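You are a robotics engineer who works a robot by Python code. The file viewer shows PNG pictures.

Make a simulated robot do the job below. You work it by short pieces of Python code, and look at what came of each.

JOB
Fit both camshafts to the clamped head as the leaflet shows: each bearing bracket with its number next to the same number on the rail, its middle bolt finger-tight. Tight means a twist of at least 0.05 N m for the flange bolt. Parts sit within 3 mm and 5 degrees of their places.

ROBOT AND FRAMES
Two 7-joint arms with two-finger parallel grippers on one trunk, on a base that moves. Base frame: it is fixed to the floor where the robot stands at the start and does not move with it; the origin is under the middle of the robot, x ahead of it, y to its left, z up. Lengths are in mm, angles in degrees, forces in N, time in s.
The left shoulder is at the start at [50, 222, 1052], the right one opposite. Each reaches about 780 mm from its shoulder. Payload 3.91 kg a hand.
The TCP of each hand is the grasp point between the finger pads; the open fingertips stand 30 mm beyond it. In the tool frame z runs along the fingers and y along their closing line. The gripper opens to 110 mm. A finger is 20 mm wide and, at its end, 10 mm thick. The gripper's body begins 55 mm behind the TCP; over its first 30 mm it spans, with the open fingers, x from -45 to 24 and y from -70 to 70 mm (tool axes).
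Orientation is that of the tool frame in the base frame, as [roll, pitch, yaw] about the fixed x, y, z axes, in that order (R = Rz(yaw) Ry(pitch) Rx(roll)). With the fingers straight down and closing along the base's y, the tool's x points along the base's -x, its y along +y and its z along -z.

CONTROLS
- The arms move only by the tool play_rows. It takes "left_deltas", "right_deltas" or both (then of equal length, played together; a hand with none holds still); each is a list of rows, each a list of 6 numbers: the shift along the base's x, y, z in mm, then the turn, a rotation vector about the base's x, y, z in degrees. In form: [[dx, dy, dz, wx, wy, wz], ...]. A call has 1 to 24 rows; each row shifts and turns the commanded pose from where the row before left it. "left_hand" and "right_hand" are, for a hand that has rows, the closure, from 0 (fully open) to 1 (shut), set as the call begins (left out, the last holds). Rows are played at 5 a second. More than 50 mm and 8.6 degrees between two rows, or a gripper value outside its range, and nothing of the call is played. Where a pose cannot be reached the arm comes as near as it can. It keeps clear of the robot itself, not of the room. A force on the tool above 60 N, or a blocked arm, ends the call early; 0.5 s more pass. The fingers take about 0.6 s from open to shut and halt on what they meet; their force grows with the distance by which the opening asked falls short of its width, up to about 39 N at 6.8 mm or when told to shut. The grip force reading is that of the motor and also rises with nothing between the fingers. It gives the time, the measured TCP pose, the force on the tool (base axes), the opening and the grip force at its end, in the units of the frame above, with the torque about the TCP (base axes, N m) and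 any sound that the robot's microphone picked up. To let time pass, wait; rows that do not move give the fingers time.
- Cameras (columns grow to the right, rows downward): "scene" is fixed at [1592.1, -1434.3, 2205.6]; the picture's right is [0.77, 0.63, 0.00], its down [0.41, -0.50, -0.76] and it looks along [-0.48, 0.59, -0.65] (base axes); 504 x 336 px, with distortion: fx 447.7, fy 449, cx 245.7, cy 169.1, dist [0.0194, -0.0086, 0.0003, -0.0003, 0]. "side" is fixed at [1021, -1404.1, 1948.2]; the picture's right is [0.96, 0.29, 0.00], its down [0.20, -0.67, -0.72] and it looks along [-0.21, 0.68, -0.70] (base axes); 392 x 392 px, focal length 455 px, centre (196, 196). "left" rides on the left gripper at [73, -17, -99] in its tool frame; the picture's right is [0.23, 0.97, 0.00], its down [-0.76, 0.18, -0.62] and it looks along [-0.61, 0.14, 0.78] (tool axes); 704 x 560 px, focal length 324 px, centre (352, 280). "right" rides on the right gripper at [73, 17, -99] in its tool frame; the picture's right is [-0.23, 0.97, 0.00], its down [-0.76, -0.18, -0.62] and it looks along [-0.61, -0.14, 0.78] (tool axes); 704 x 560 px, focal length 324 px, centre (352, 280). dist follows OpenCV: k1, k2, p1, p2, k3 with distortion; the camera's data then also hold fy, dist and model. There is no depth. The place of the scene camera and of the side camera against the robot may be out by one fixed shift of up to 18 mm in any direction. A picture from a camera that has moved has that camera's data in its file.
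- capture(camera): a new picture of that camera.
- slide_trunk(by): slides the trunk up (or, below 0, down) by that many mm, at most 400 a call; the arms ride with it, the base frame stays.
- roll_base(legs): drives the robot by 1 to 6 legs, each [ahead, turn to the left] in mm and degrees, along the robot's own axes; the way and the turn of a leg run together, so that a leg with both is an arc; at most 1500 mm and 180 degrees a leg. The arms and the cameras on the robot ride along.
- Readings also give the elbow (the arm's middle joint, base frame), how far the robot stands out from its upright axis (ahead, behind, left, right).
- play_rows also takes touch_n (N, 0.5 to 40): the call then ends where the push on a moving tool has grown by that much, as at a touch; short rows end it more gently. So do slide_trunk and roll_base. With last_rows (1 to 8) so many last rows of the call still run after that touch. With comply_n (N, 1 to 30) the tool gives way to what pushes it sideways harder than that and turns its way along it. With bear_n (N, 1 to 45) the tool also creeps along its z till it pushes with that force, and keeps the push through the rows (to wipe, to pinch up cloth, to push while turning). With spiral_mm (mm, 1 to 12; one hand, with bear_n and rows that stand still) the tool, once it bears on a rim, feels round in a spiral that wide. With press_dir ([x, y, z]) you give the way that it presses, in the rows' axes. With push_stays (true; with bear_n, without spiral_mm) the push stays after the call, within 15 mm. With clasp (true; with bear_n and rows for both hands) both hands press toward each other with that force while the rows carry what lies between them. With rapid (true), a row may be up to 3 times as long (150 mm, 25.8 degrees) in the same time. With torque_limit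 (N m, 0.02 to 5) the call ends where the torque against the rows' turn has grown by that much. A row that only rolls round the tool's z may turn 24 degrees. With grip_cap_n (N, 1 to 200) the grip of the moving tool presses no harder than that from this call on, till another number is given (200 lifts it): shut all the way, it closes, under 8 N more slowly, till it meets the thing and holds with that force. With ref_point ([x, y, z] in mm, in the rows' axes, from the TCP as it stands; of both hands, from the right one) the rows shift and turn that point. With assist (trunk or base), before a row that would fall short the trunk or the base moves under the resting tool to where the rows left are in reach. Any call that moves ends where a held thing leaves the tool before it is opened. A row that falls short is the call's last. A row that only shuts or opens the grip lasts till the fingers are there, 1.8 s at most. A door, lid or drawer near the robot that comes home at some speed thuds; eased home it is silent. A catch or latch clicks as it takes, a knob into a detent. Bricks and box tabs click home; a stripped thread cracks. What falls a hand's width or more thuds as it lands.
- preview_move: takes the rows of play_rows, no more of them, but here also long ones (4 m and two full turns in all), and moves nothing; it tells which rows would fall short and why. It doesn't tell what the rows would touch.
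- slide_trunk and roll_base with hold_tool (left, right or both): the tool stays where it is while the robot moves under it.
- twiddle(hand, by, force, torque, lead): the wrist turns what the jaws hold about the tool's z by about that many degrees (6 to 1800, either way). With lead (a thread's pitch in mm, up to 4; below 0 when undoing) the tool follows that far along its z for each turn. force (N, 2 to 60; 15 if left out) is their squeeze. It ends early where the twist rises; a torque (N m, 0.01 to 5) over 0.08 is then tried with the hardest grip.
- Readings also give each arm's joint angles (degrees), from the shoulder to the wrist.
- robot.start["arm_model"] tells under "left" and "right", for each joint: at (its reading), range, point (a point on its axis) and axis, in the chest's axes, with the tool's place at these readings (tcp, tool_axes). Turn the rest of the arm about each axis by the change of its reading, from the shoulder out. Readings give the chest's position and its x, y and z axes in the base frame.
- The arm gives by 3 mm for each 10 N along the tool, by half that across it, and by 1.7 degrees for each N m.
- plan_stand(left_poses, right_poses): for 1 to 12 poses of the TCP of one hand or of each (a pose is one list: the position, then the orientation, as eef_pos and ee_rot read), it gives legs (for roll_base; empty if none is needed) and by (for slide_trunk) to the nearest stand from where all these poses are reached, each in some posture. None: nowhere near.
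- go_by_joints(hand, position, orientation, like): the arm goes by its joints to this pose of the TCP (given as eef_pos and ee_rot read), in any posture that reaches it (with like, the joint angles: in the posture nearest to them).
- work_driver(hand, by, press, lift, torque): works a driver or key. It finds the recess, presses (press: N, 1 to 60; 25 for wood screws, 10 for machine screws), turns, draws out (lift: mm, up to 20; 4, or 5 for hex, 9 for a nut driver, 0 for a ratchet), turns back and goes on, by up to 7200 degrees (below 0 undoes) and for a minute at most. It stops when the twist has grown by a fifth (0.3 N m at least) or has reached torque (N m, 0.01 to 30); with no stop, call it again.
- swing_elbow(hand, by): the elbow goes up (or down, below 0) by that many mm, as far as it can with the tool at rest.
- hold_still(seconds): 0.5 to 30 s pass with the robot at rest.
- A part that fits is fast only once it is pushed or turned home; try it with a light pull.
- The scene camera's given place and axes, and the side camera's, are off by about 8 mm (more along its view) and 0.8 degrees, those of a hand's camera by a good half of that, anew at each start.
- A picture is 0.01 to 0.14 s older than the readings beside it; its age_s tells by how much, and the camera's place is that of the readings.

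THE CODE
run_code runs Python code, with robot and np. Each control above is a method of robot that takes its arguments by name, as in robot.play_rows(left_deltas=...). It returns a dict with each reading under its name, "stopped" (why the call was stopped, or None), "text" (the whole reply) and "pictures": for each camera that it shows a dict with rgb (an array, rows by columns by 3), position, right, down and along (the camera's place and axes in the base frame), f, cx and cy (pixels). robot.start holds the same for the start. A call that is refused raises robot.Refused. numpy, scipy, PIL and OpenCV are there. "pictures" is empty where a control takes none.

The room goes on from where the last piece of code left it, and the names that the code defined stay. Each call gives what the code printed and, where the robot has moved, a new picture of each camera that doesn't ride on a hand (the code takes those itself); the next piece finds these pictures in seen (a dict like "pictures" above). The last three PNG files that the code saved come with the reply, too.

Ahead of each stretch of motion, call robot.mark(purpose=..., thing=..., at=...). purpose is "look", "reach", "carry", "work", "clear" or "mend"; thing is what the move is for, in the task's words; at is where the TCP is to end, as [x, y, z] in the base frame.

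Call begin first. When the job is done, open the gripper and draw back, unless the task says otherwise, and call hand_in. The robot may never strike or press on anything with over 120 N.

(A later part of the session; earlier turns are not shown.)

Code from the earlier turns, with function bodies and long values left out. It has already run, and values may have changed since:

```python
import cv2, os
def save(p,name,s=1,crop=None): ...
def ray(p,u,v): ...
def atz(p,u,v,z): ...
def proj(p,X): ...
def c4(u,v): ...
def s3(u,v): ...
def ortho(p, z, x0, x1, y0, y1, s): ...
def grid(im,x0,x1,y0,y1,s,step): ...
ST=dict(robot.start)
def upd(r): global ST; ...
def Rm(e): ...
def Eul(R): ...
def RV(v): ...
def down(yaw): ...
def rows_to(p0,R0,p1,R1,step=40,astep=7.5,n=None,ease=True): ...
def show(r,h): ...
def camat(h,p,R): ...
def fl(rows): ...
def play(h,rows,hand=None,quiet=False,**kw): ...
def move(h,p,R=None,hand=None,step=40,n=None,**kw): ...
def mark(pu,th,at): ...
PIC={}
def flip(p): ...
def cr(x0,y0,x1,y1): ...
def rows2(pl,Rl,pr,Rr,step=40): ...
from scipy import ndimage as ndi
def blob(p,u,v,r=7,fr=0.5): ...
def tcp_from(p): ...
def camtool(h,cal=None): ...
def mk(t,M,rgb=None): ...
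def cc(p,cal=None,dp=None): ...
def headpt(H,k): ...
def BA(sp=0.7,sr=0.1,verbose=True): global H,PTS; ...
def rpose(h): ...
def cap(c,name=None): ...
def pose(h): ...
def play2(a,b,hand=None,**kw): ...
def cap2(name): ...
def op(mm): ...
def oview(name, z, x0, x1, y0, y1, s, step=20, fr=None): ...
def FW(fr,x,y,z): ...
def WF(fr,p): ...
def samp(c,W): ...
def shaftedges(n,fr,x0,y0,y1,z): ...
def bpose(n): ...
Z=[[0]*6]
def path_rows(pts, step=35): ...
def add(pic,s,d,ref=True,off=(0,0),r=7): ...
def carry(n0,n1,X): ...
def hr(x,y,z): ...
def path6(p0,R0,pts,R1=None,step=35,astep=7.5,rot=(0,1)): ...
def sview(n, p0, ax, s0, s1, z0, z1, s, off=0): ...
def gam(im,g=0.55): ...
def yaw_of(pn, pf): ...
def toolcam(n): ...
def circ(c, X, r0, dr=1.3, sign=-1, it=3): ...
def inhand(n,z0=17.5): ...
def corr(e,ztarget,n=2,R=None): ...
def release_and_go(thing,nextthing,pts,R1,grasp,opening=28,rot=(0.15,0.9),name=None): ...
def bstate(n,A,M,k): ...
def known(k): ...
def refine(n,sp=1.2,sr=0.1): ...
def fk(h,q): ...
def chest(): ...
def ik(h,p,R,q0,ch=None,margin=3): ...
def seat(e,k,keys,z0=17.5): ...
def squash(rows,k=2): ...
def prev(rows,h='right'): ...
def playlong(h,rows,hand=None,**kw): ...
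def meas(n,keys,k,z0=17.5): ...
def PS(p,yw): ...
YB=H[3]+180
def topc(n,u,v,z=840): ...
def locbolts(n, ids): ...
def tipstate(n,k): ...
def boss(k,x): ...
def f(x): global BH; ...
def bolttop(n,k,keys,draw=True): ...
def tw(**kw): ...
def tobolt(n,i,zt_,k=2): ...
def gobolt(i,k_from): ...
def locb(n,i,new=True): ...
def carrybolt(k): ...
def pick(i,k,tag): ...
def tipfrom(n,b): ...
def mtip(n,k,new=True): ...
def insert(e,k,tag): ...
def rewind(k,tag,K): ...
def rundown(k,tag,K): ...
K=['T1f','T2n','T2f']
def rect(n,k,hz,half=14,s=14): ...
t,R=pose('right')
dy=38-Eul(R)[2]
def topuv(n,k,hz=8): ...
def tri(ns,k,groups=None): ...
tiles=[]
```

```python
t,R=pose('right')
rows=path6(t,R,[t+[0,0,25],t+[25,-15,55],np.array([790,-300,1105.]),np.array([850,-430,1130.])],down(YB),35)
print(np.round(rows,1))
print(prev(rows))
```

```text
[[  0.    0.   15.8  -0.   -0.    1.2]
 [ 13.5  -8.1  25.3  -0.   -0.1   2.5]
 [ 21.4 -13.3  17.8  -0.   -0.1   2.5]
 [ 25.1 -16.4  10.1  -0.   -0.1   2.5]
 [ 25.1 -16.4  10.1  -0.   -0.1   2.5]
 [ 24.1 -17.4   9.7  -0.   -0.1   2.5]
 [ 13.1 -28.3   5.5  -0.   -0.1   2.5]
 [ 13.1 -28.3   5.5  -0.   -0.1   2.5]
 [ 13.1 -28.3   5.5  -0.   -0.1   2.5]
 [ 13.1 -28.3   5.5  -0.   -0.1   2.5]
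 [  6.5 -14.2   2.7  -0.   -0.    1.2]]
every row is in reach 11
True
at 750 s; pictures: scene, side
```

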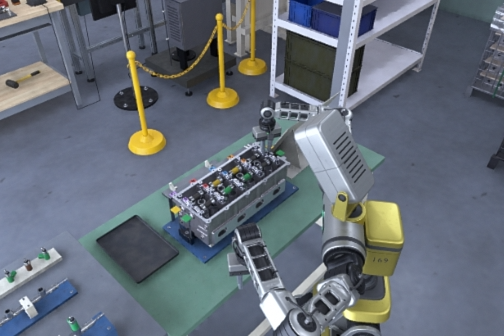

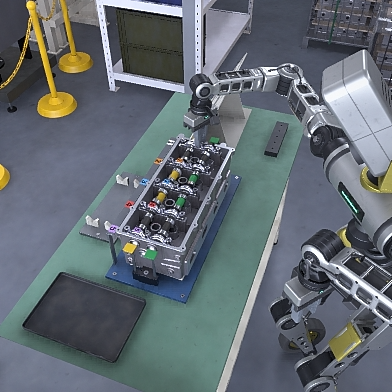

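```python
mark('clear','flange bolt',[850,-430,1130])
t,R=pose('right')
r=play('right',[[0,0,22,0,0,0]])
t1=t+[0,0,22]
rows=path6(t1,R,[t+[25,-15,55],np.array([790,-300,1105.]),np.array([850,-430,1130.])],down(YB),35)
if not r['stopped']: r=play('right',rows+Z,op(60))
p=cap('right','fin');save(p,'a.png',2)
p=cap('left','finl');save(p,'b.png',2)
p=cap('side','fins');save(p,'c.png',3)
print(r['text'])
```

```text
t 751.1 stop None | right [ 682.5 -232.4 1038.6] [180.    0.9 -28.9] F [ 0.5 -0.6  0. ] T [-0.01 -0.01  0.02] open 17.2 gf 0.1
t 753.6 stop None | right [ 850.4 -430.4 1132.4] [-180.     0.1   -3.7] F [-0.5  0.2  0. ] T [-0.03  0.01  0.  ] open 59.8 gf 0.1
t: 753.6
left_eef_pos: [1091.4, -841.7, 1096.6]
left_ee_rot: [179.8, 0.0, -42.3]
left_contact_force: [-0.5, -0.2, -0.4]
left_ft_torque: [-0.01, 0.0, -0.02]
left_opening: 33.8
left_gripper_force: 0.1
left_joint angles: [137.4, 57.2, -113.5, 126.1, 119.7, -90.3, -10.3]
left_elbow: [1344.3, -975.7, 1275.0]
right_eef_pos: [850.4, -430.4, 1132.4]
right_ee_rot: [-180.0, 0.1, -3.7]
right_contact_force: [-0.5, 0.2, 0.0]
right_ft_torque: [-0.03, 0.01, 0.0]
right_opening: 59.8
right_gripper_force: 0.1
right_joint angles: [-6.7, 127.3, 29.5, 123.9, 131.5, -84.4, 79.6]
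right_elbow: [939.2, -153.5, 1337.4]
right joints allow a turn about the tool's z of: [100.0, -260.0]
trunk travel left (down, up): [-394.0, 89.0]
robot x, y, heading: [1247.1, -493.6, -148.4]
stands out: [379.0, 293.0, 528.0, 527.0]
chest position: [1250.1, -491.9, 1150.4]
chest axes: [[-0.8498, -0.527, 0.0], [0.527, -0.8498, 0.0], [0.0, 0.0, 1.0]]
stops so far: 1
at 754 s; pictures: scene, side, a.png, b.png, c.png
```

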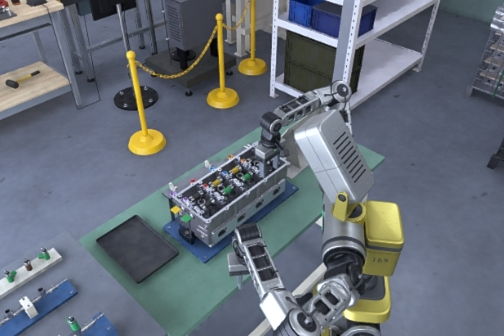

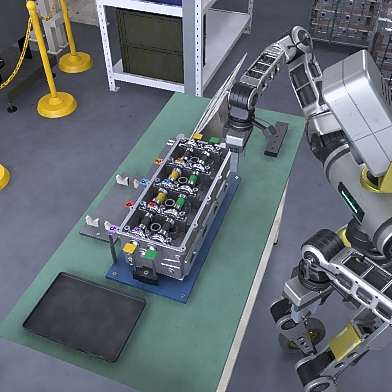

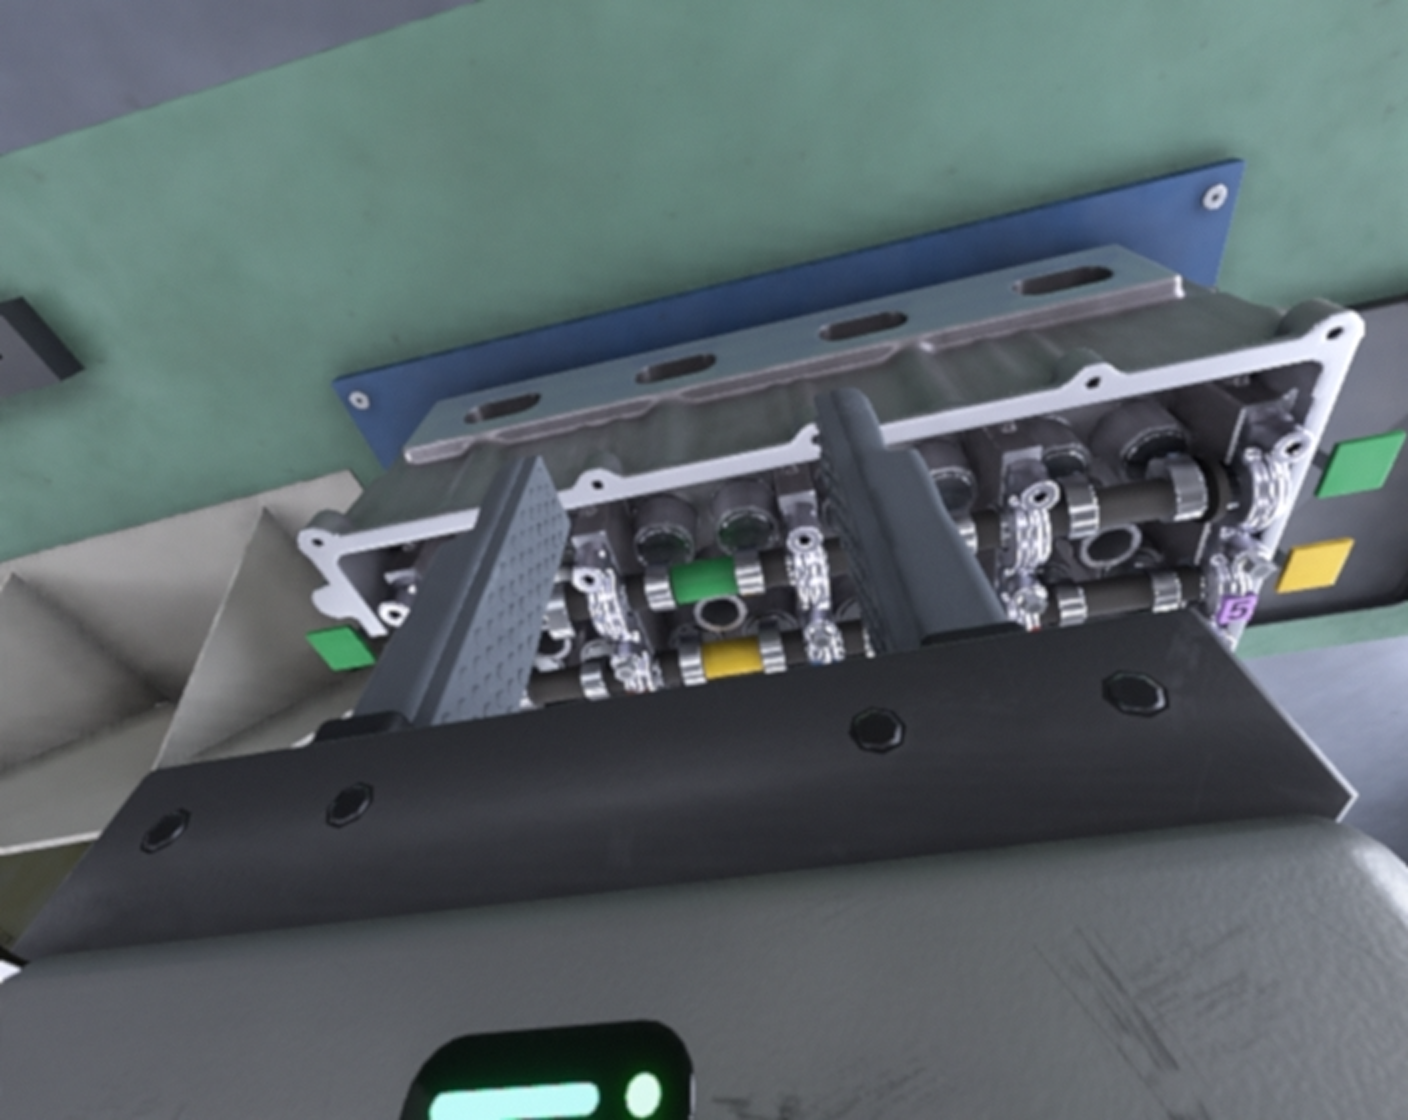

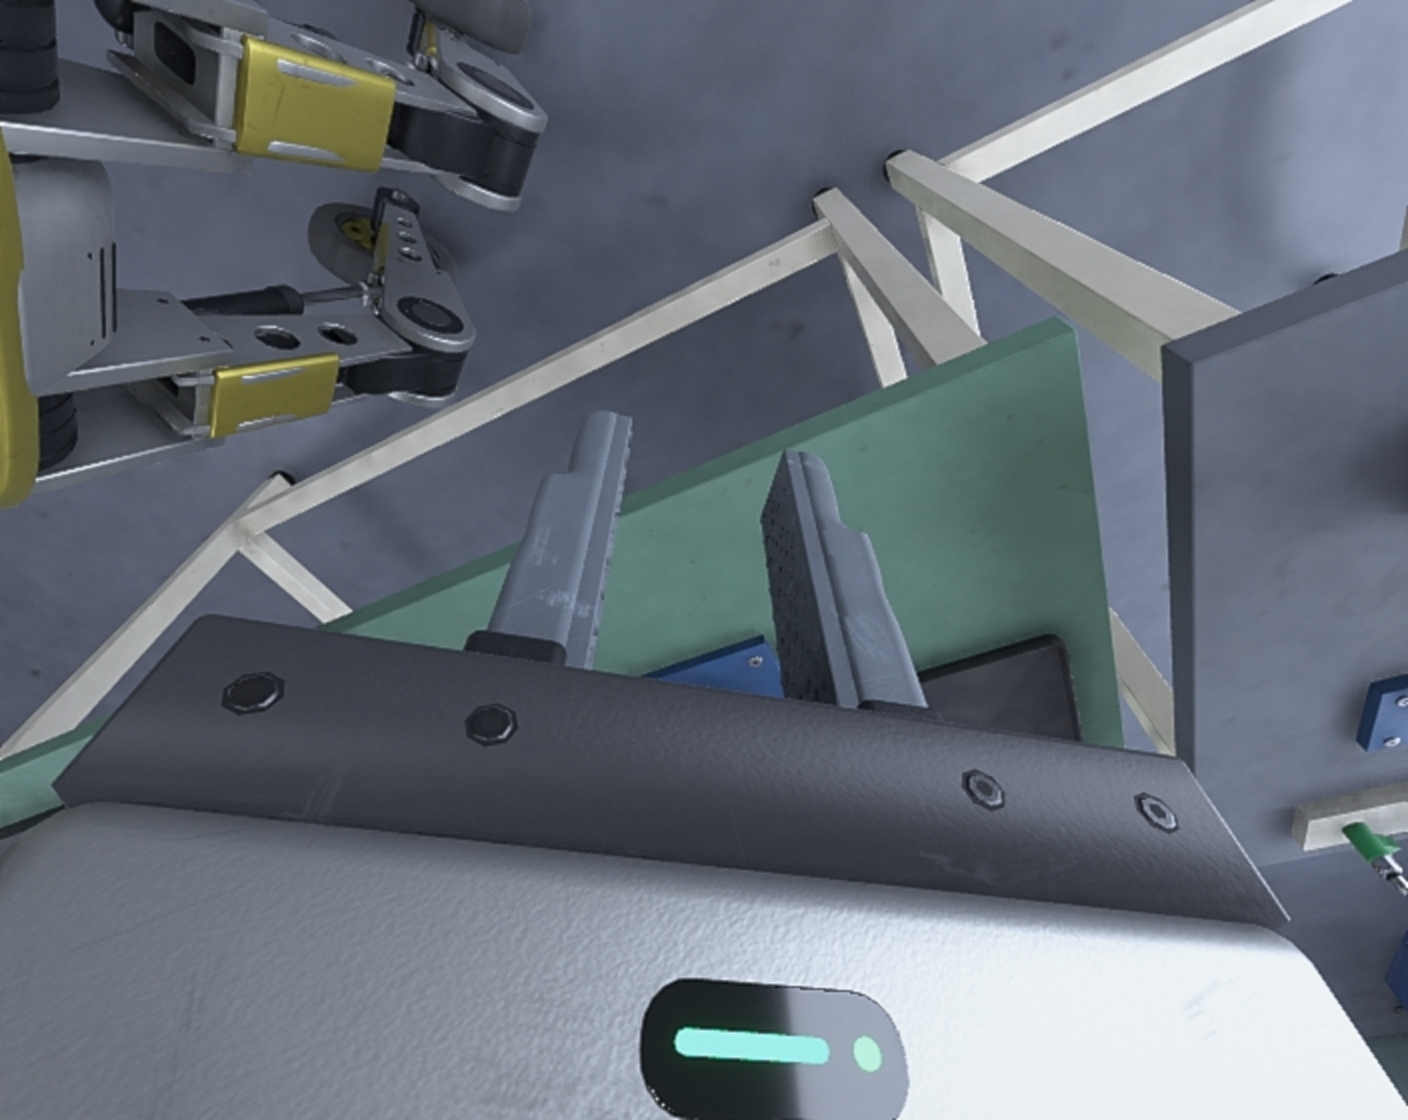

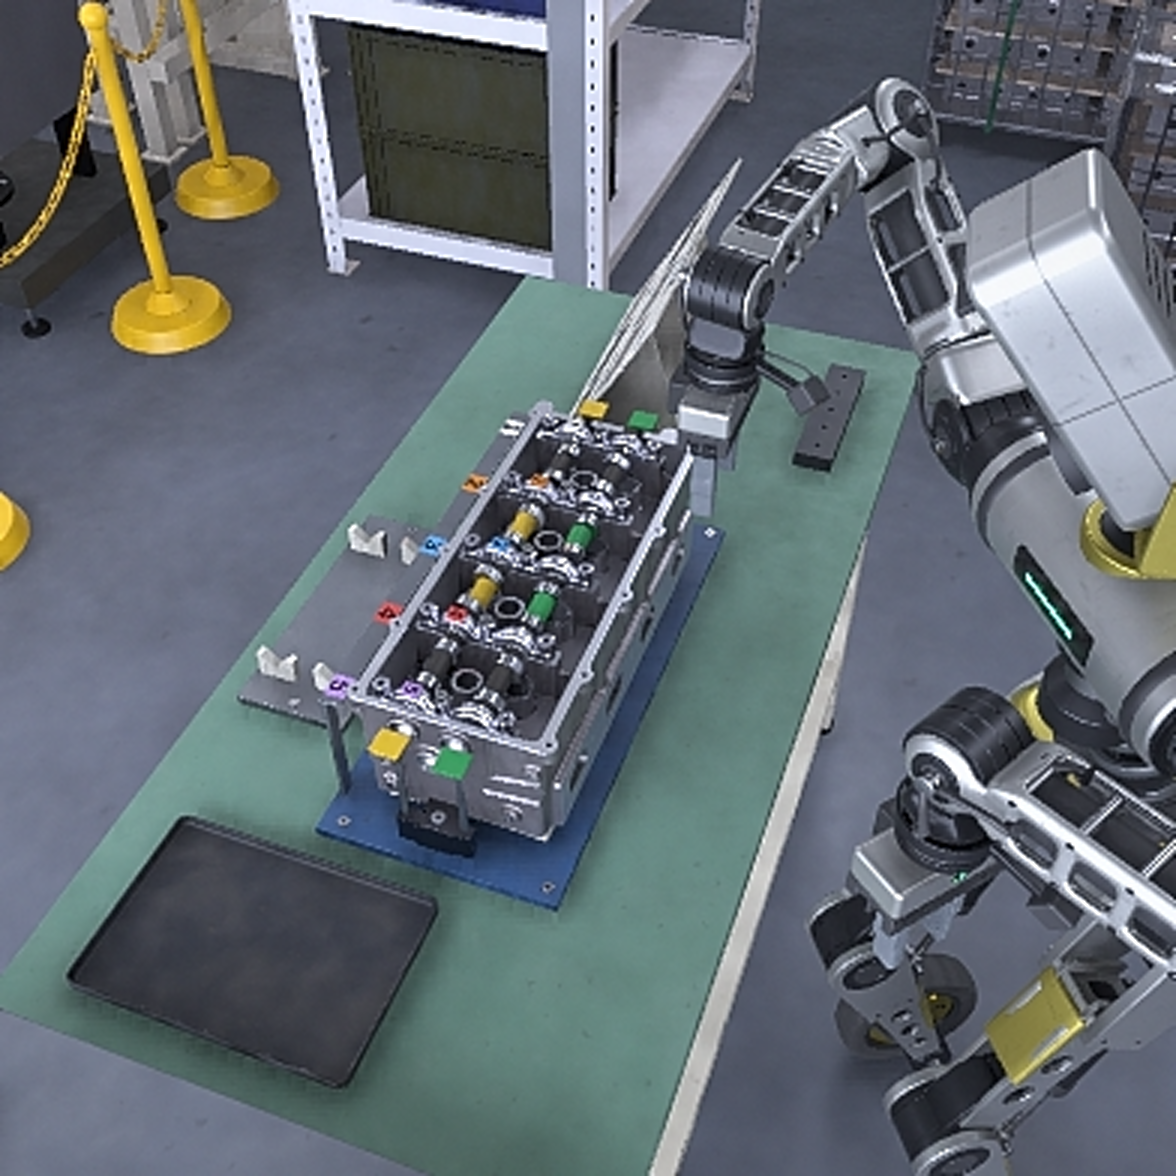

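```python
a=robot.start['pictures']['side']['rgb'];b_=PIC['fins']['rgb']
save(cv2.resize(np.hstack([a,b_]),None,fx=2,fy=2,interpolation=cv2.INTER_CUBIC),'a.png')
a=robot.start['pictures']['scene']['rgb'];b_=cap('scene','finc')['rgb']
save(cv2.resize(np.hstack([a,b_]),None,fx=1.7,fy=1.7,interpolation=cv2.INTER_CUBIC),'b.png')
```

```text
at 754 s; pictures: a.png, b.png
```

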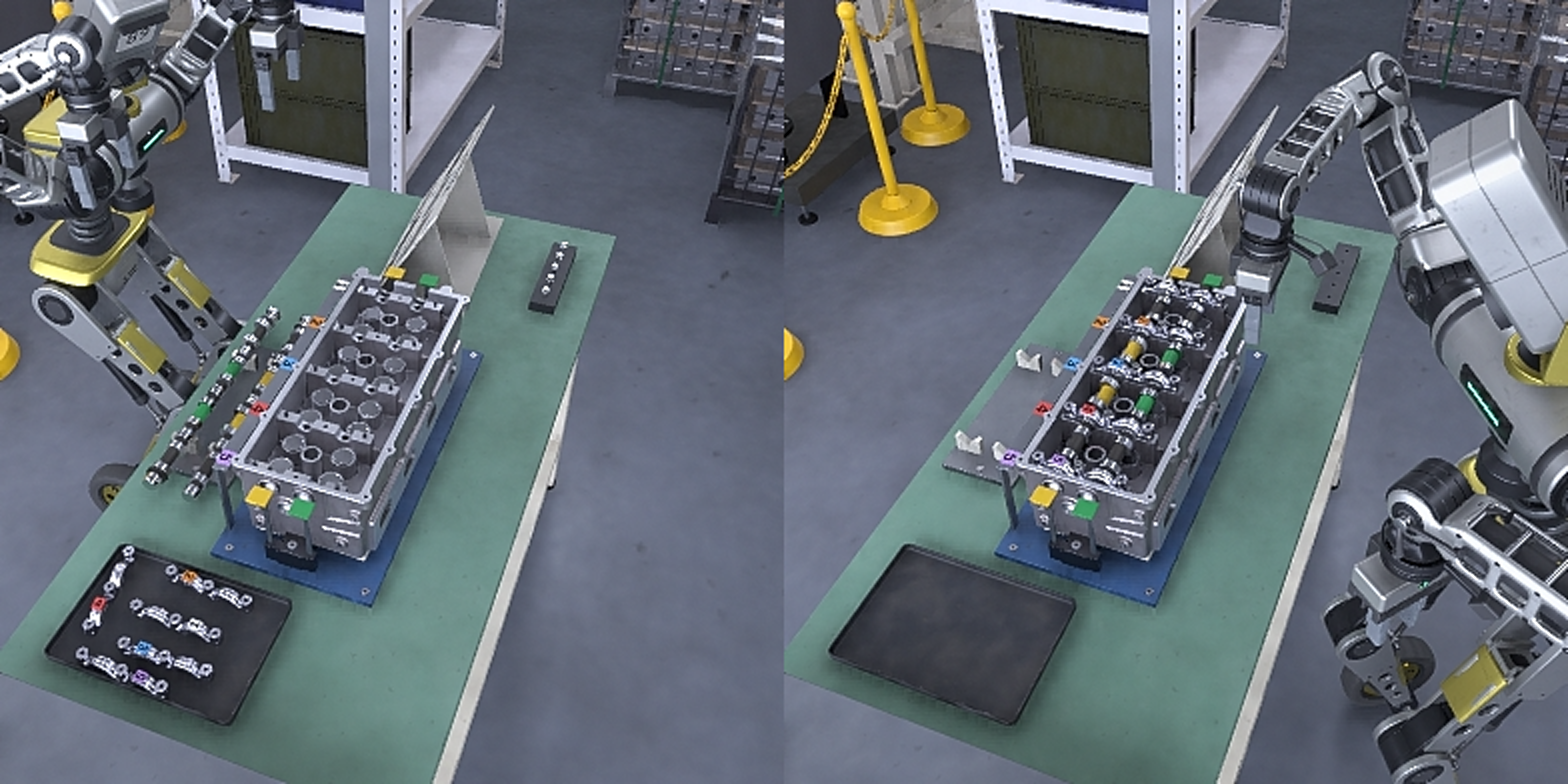

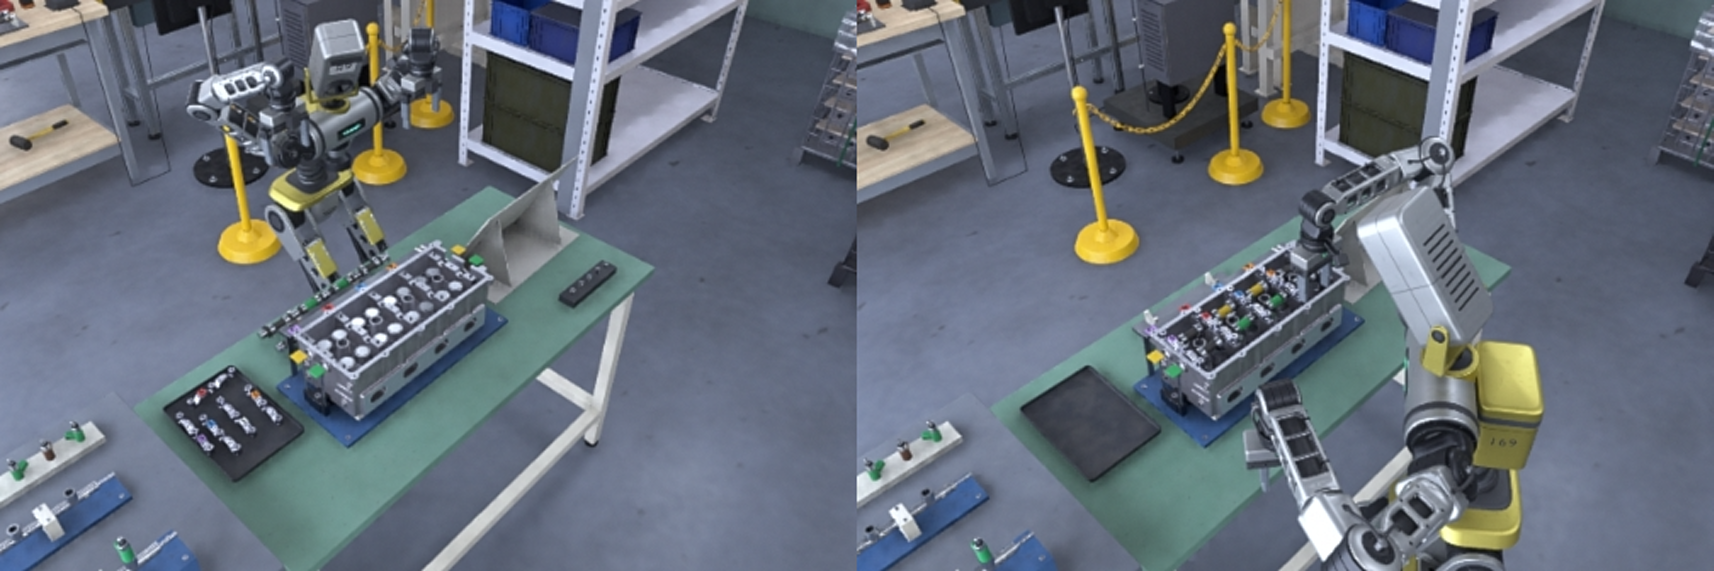

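Request:
hand_in()

```text
Handed in.
```

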